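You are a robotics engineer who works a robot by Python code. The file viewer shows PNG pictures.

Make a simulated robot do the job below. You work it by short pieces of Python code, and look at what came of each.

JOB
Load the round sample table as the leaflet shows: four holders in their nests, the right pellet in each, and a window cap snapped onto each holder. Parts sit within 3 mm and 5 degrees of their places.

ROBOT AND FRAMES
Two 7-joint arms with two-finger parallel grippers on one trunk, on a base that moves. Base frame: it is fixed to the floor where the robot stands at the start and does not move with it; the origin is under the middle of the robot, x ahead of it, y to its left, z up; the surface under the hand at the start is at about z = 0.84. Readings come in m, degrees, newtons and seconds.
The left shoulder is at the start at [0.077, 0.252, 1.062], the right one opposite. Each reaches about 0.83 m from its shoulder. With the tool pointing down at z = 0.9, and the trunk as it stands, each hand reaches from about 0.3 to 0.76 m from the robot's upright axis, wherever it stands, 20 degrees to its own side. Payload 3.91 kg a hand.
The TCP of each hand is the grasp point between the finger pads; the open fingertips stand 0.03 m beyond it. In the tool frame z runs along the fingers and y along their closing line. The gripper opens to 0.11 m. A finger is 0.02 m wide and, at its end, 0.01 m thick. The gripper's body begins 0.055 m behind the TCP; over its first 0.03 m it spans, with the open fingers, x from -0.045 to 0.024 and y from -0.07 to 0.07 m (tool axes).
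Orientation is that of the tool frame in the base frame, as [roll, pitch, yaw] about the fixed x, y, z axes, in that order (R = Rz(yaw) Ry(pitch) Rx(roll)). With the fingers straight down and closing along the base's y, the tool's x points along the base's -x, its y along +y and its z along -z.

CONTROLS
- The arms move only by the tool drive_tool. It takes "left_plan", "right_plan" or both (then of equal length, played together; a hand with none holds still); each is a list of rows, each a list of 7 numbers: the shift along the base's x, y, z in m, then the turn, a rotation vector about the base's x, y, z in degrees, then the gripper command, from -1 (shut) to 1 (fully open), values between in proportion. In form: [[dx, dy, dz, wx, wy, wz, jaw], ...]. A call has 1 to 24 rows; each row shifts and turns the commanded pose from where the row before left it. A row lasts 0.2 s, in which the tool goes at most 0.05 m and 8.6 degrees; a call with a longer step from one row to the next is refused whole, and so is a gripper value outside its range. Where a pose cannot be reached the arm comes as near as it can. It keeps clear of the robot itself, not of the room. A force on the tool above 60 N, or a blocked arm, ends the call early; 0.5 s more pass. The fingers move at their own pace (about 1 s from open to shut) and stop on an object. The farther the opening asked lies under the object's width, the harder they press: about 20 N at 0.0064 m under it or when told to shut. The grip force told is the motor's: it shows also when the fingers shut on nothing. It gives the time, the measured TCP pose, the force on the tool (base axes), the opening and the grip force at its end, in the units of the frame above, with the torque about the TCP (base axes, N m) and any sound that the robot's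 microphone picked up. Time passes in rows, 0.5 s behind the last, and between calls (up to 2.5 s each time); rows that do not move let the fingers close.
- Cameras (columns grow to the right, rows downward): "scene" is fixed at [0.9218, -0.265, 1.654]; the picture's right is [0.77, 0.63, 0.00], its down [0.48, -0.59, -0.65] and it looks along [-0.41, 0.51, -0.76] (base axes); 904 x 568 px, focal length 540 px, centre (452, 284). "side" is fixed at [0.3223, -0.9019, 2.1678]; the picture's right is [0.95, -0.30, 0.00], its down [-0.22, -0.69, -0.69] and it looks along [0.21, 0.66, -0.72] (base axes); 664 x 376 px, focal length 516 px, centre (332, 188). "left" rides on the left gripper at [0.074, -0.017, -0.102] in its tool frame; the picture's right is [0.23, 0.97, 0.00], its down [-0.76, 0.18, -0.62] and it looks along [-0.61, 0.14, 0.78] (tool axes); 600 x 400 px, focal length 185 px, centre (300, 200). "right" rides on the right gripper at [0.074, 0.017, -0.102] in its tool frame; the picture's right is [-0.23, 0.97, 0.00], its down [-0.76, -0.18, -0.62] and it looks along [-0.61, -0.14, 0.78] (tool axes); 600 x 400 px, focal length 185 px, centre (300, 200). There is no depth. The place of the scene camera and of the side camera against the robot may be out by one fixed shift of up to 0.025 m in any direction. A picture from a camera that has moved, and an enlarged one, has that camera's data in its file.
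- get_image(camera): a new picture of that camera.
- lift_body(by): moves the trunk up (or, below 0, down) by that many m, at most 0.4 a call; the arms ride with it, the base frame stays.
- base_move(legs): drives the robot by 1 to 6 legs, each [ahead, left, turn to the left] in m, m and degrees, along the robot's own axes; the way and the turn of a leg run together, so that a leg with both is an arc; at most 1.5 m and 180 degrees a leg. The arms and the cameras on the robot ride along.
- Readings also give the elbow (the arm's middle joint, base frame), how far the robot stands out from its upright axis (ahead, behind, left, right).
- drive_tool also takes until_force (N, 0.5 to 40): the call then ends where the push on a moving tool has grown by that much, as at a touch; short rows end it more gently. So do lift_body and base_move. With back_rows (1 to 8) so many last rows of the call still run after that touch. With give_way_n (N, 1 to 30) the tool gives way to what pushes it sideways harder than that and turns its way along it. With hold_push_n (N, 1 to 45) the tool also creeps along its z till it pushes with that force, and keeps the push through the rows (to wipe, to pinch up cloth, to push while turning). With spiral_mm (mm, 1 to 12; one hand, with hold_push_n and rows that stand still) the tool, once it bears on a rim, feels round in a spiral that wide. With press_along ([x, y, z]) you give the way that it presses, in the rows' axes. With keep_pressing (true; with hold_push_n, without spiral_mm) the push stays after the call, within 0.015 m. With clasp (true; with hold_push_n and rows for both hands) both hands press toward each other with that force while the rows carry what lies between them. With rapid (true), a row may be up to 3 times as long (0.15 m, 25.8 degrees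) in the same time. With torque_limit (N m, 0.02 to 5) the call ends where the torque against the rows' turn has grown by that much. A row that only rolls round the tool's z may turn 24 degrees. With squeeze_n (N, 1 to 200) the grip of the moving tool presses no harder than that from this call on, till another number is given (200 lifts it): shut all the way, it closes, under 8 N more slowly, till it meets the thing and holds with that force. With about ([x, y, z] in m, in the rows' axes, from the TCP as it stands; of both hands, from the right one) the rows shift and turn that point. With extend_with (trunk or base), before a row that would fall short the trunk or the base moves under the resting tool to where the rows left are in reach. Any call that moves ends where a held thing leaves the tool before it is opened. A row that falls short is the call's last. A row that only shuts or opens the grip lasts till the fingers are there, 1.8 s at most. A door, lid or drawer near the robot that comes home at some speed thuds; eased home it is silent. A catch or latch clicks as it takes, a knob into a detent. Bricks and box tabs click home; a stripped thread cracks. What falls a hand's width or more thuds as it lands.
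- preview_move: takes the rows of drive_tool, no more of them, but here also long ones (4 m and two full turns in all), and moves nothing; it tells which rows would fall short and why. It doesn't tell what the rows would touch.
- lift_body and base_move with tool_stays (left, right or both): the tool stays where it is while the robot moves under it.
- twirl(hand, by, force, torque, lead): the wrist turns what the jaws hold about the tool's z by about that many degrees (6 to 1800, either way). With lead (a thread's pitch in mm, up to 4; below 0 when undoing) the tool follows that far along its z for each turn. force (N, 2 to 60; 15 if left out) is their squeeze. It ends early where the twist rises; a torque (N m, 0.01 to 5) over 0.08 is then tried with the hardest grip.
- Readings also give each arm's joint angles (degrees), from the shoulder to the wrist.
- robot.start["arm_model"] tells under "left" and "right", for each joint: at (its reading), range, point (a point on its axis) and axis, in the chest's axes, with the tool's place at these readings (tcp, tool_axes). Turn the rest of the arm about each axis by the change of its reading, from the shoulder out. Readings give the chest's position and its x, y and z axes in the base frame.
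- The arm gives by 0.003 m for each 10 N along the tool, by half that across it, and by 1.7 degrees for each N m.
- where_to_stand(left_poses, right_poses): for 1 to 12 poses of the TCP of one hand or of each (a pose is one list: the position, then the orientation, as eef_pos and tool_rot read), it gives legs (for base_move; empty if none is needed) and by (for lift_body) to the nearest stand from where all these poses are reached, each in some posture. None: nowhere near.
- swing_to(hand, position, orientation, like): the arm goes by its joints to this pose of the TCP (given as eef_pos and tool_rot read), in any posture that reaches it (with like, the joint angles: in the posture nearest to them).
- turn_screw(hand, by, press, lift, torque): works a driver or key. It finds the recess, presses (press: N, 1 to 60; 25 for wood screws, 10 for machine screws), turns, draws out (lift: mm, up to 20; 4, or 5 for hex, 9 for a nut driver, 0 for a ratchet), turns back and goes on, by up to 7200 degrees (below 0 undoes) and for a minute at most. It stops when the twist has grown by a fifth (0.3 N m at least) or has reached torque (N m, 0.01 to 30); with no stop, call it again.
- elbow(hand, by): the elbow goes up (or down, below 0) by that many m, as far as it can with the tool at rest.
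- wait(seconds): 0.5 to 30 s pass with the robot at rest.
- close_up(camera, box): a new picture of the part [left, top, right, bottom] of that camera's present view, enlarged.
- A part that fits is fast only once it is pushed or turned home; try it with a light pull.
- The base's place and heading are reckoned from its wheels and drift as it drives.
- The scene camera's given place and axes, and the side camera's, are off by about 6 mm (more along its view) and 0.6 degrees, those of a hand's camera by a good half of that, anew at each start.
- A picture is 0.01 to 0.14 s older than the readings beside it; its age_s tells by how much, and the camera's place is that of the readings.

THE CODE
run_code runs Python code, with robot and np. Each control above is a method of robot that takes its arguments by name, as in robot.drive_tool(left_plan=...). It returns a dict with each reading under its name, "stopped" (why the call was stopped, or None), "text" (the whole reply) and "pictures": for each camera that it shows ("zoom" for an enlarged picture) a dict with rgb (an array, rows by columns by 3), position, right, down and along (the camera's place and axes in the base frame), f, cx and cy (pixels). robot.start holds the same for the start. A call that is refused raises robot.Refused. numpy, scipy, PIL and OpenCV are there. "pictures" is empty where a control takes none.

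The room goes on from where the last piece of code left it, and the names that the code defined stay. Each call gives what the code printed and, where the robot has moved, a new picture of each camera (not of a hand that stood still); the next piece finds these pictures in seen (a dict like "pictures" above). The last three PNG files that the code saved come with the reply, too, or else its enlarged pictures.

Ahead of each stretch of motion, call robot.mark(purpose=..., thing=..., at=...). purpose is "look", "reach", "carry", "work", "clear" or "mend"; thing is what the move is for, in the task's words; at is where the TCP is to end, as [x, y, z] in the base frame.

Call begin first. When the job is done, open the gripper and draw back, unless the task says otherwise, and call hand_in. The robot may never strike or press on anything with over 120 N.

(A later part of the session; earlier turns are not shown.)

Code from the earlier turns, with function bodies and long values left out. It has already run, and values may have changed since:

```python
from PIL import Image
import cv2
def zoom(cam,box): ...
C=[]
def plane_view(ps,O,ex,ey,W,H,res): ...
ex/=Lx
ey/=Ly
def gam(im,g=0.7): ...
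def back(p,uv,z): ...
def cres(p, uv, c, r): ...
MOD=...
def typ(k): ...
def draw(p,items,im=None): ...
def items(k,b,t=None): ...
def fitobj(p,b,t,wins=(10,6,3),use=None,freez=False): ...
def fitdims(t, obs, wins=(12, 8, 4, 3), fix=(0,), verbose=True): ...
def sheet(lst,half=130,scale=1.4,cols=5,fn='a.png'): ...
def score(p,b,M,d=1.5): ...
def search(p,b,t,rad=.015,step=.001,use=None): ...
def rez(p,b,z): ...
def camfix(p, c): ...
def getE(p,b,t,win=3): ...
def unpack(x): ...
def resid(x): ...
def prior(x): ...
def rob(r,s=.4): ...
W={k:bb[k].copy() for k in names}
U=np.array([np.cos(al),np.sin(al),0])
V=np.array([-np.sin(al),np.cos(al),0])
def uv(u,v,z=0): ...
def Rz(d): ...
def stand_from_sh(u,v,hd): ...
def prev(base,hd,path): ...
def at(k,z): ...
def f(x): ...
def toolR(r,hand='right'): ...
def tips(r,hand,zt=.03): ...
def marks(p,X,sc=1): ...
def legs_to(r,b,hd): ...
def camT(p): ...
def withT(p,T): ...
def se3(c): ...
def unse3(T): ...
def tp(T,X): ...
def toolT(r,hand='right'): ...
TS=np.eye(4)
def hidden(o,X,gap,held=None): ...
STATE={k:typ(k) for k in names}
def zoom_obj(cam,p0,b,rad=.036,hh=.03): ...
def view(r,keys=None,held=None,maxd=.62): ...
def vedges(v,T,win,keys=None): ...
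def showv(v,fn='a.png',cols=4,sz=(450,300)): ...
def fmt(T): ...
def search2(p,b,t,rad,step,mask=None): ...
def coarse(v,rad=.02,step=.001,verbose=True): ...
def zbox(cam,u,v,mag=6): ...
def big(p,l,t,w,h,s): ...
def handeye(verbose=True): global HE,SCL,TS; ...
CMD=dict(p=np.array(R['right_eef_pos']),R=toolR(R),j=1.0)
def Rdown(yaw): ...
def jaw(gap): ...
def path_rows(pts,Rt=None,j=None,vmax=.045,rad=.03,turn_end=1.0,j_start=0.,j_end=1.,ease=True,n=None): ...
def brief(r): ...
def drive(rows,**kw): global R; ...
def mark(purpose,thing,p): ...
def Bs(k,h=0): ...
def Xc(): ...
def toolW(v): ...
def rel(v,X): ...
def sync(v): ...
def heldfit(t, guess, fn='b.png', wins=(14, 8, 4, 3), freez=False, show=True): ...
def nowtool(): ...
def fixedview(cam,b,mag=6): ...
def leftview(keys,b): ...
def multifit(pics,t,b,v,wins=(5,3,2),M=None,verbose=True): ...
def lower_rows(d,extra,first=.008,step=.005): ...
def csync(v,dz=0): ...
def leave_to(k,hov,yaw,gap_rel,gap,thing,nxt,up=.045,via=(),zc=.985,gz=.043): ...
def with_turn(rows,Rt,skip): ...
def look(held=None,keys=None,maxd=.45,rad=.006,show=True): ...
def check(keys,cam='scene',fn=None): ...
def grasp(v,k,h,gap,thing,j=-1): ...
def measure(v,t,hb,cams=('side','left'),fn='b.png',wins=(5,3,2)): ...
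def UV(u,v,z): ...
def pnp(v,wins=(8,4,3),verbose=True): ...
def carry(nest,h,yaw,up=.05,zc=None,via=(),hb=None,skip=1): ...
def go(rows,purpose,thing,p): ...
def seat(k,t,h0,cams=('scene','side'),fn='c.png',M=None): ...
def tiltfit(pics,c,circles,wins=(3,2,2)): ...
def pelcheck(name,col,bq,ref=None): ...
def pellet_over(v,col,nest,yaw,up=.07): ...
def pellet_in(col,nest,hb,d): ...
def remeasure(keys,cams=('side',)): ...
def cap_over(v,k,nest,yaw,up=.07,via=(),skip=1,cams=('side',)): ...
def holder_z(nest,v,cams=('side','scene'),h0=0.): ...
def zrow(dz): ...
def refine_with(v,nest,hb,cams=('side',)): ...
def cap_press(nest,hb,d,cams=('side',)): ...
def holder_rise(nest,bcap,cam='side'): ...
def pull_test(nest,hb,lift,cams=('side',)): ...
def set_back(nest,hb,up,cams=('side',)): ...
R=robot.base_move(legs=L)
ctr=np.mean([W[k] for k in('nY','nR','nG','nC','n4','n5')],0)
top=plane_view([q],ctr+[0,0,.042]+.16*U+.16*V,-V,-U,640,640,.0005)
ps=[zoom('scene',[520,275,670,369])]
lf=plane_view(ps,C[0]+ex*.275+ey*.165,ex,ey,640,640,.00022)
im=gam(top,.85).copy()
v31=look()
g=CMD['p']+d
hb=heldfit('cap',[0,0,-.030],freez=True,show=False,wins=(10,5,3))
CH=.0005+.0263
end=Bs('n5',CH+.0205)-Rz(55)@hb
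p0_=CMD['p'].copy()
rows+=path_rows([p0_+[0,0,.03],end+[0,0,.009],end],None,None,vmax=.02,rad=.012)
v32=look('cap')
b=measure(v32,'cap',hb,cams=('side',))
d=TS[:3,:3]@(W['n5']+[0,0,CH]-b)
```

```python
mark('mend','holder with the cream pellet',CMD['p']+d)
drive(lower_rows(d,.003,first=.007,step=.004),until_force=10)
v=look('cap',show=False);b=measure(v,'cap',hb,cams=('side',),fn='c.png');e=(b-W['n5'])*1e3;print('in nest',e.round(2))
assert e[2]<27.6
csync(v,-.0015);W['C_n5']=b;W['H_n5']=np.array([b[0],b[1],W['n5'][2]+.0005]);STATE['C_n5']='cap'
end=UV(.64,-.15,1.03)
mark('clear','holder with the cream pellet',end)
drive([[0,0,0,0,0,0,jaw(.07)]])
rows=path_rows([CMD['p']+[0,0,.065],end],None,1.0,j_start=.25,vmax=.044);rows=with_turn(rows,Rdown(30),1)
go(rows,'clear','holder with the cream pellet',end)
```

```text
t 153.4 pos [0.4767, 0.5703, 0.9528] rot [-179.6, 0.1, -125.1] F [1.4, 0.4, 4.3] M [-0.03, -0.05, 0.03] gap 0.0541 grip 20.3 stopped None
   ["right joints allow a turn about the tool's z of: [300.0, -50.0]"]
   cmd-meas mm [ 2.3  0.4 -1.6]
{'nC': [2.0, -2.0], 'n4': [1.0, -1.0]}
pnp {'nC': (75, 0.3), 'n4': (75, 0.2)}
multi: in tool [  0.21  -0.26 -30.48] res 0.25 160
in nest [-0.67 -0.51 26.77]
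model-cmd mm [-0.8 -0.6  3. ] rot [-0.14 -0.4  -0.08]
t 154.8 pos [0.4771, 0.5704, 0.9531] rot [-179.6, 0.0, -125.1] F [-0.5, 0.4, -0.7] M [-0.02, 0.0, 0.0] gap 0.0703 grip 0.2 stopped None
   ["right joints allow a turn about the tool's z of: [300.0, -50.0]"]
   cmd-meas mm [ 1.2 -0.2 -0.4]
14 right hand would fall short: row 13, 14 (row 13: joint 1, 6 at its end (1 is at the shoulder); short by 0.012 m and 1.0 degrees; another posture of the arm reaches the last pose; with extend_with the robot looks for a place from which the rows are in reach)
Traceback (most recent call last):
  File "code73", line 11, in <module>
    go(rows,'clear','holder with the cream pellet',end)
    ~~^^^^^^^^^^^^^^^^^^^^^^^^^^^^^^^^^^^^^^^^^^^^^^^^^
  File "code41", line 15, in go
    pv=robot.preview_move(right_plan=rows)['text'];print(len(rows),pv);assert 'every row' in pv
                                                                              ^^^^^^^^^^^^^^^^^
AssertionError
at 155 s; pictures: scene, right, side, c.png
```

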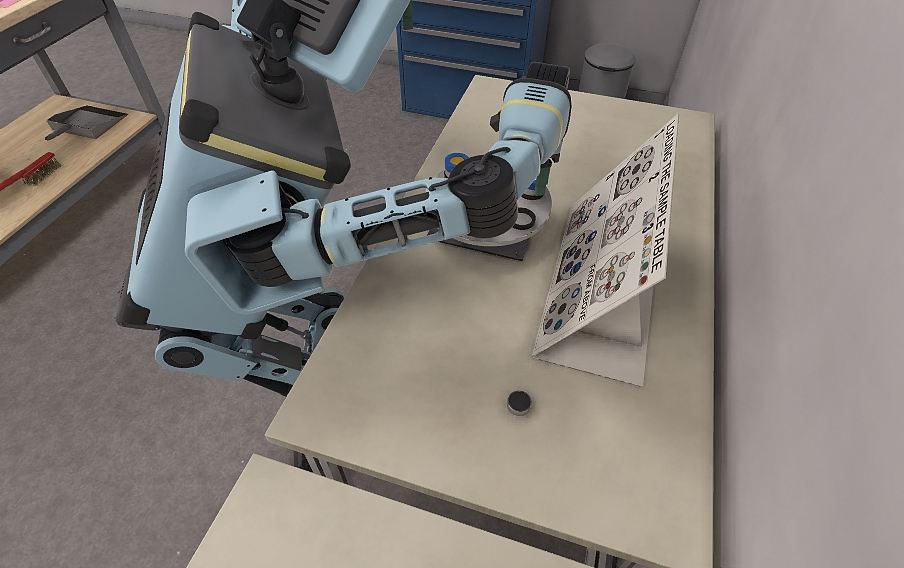

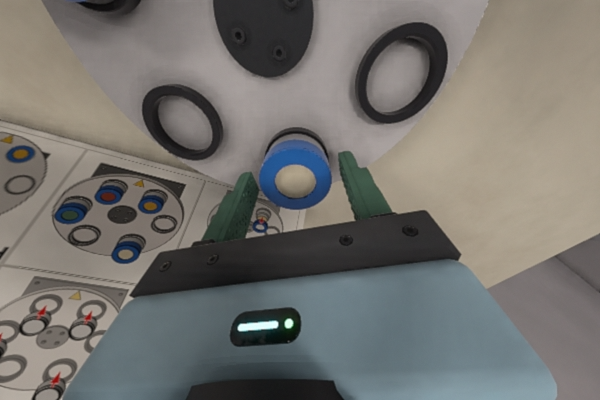

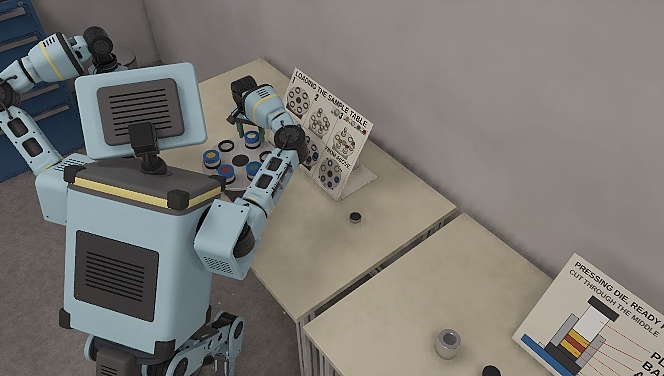

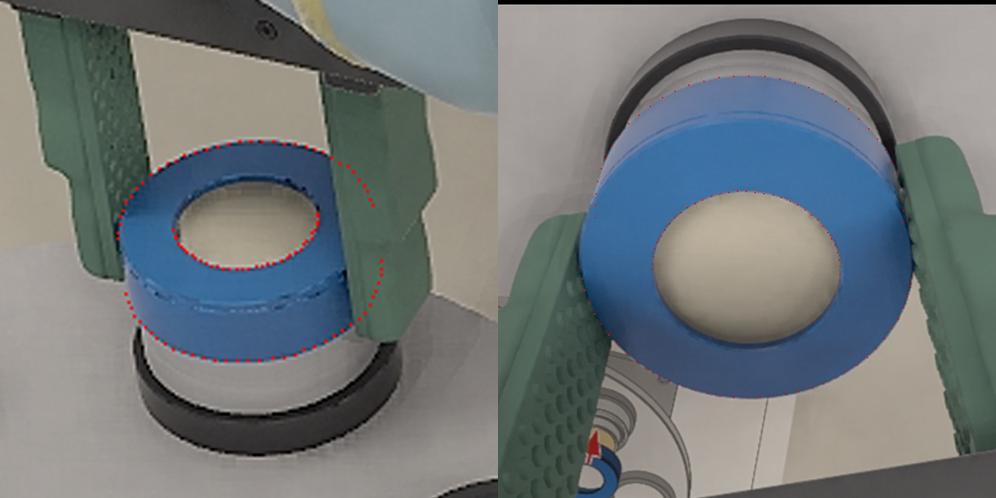

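```python
end=UV(.64,0.0,1.06)
rows=path_rows([CMD['p']+[0,0,.065],end],None,1.0,j_start=.25,vmax=.044);rows=with_turn(rows,Rdown(40),1)
go(rows,'clear','holder with the cream pellet',end)
vl=leftview(['n4','nC','C_nG','C_nR','C_n5'],None)
for k in ('nY','nR','nG','n5'):
    b=W['C_'+k].copy();pics=[fixedview('side',b),withT(zoom_obj('left',withT(vl['p0'],vl['T']),b),vl['T'])]
    for w_ in (4,3): b,tl,e=tiltfit(pics,b,MOD['cap'],wins=(w_,))
    print(k,'from nest centre',((b-W[k])[:2]*1e3).round(2),'cap height',round((b-W['H_'+k])[2]*1e3,2),'tilt',tl.round(2),'holder up',holder_rise('H_'+k,b),round(e,2))
check(['n4','nC','black'],cam='side')
p=fixedview('side',ctr+[0,0,.02],mag=5);Image.fromarray(cv2.resize(gam(p['rgb'],.85),None,fx=1.6,fy=1.6)).save('a.png')
q=withT(zoom('left',[0,0,300,200]),vl['T'])
top=plane_view([q],ctr+[0,0,.042]+.16*U+.16*V,-V,-U,640,640,.0005);Image.fromarray(np.hstack([gam(lf,.85),gam(top,.85)])).save('b.png')
```

```text
11 every row is in reach
t 157.5 pos [0.5973, 0.2507, 1.0572] rot [-179.7, 0.2, -140.0] F [-0.2, 0.2, 1.2] M [0.01, -0.02, -0.02] gap 0.1101 grip 0.1 stopped None
   ["right joints allow a turn about the tool's z of: [280.0, -60.0]"]
   cmd-meas mm [-1.2  0.9  3.3]
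[147.3, 67.9, -82.6, 118.0, -66.5, 111.8, -108.5] [0.6745, -0.0202, 1.1238]
pnp {'n4': (80, 0.3), 'nC': (80, 0.3), 'C_nG': (48, 0.5), 'C_nR': (60, 0.3), 'C_n5': (60, 0.3)}
nY from nest centre [-0.43  0.28] cap height 26.38 tilt [-0.05 -0.04] holder up 0.1 0.21
nR from nest centre [ 0.59 -0.07] cap height 26.39 tilt [ 0.12 -0.28] holder up 0.0 0.21
nG from nest centre [-0.5   0.14] cap height 26.27 tilt [ 0.12 -0.01] holder up 0.0 0.25
n5 from nest centre [-0.32 -0.52] cap height 26.19 tilt [ 0.05 -0.5 ] holder up -0.1 0.2
side n4 [0.09 0.04] 0.24 96
side nC [-0.02 -0.03] 0.24 96
side black [ 0.01 -1.83] 0.84 43
at 157 s; pictures: scene, right, side, a.png, b.png
```

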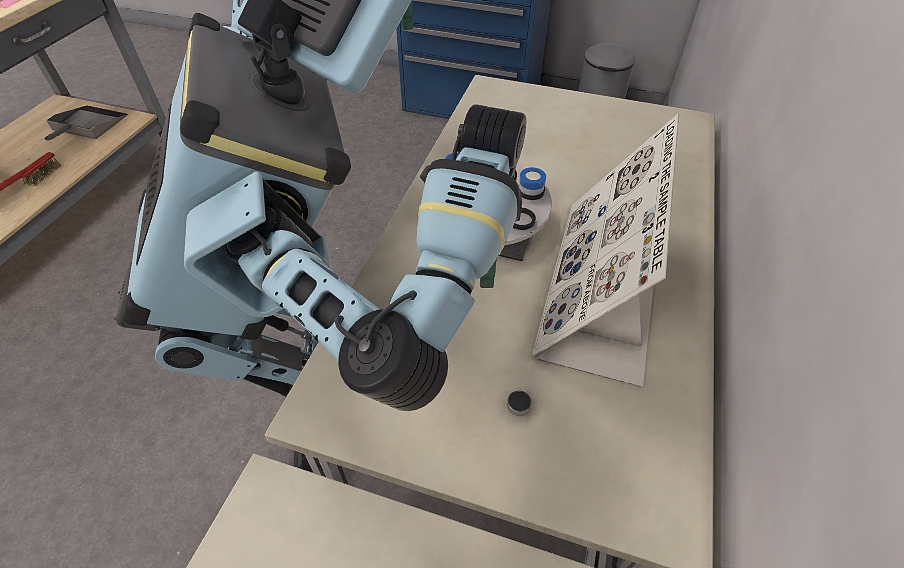

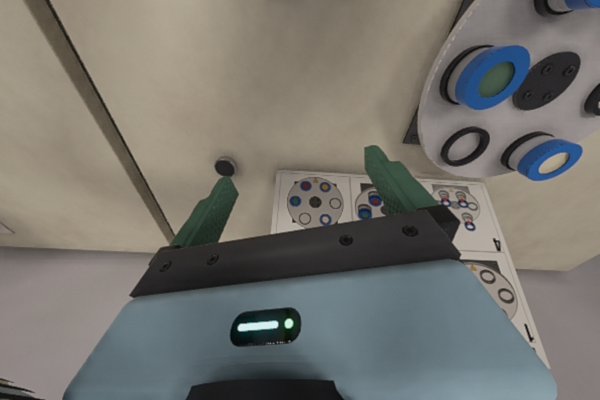

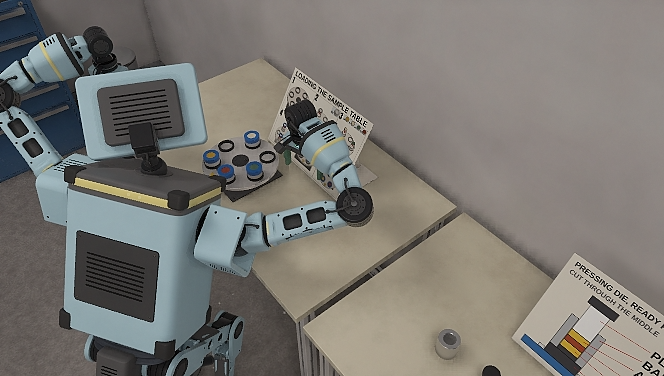

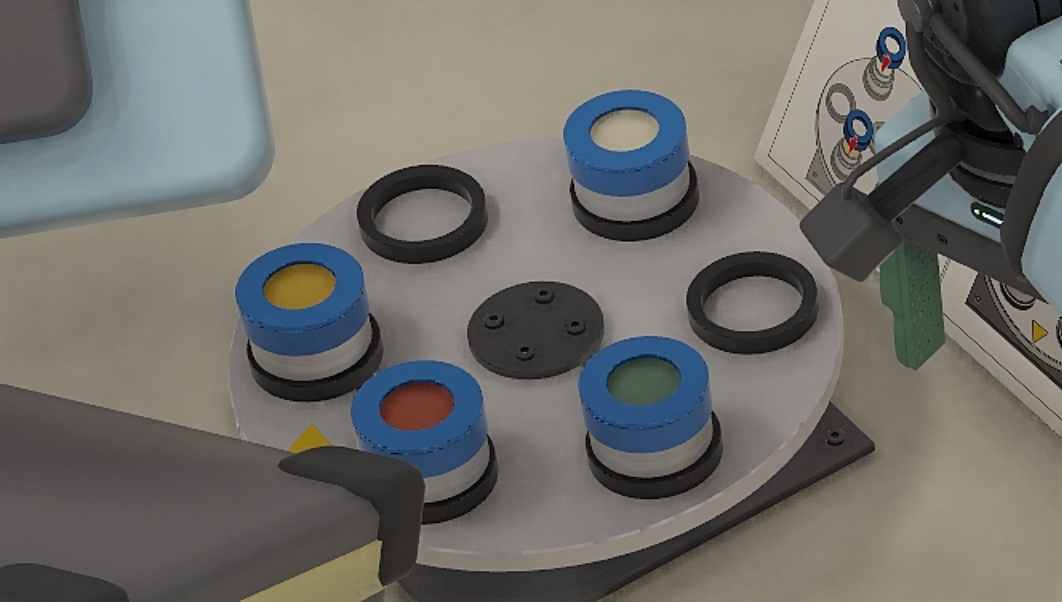

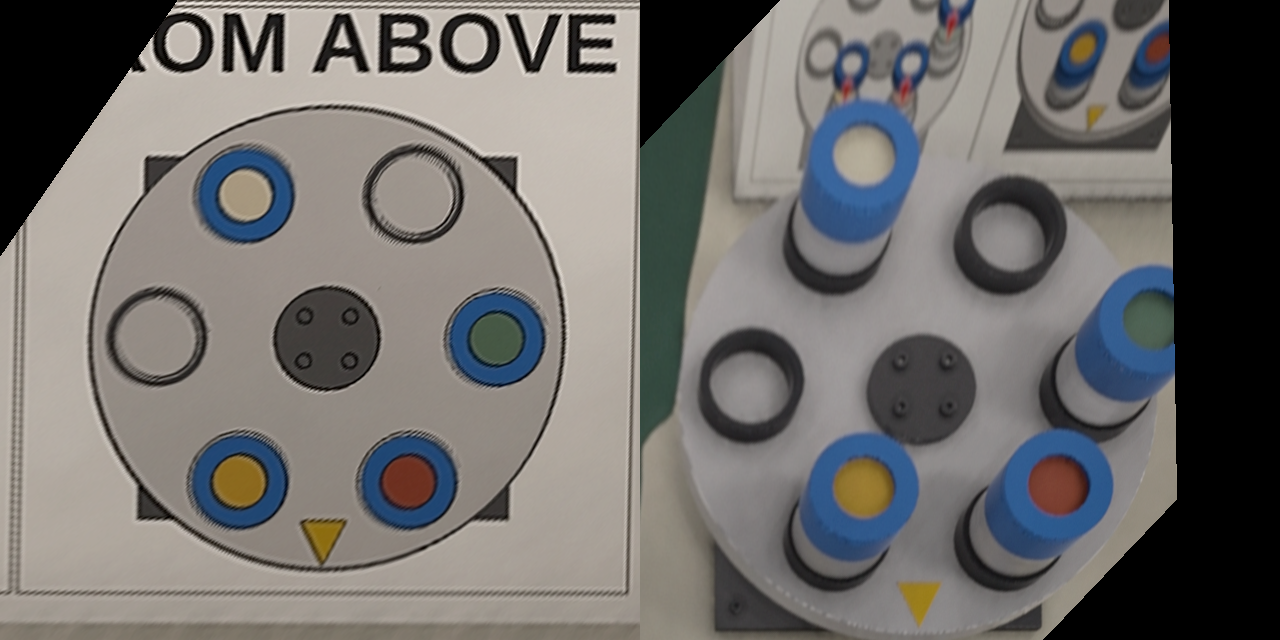

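Request:
hand_in()

```text
Handed in.
```

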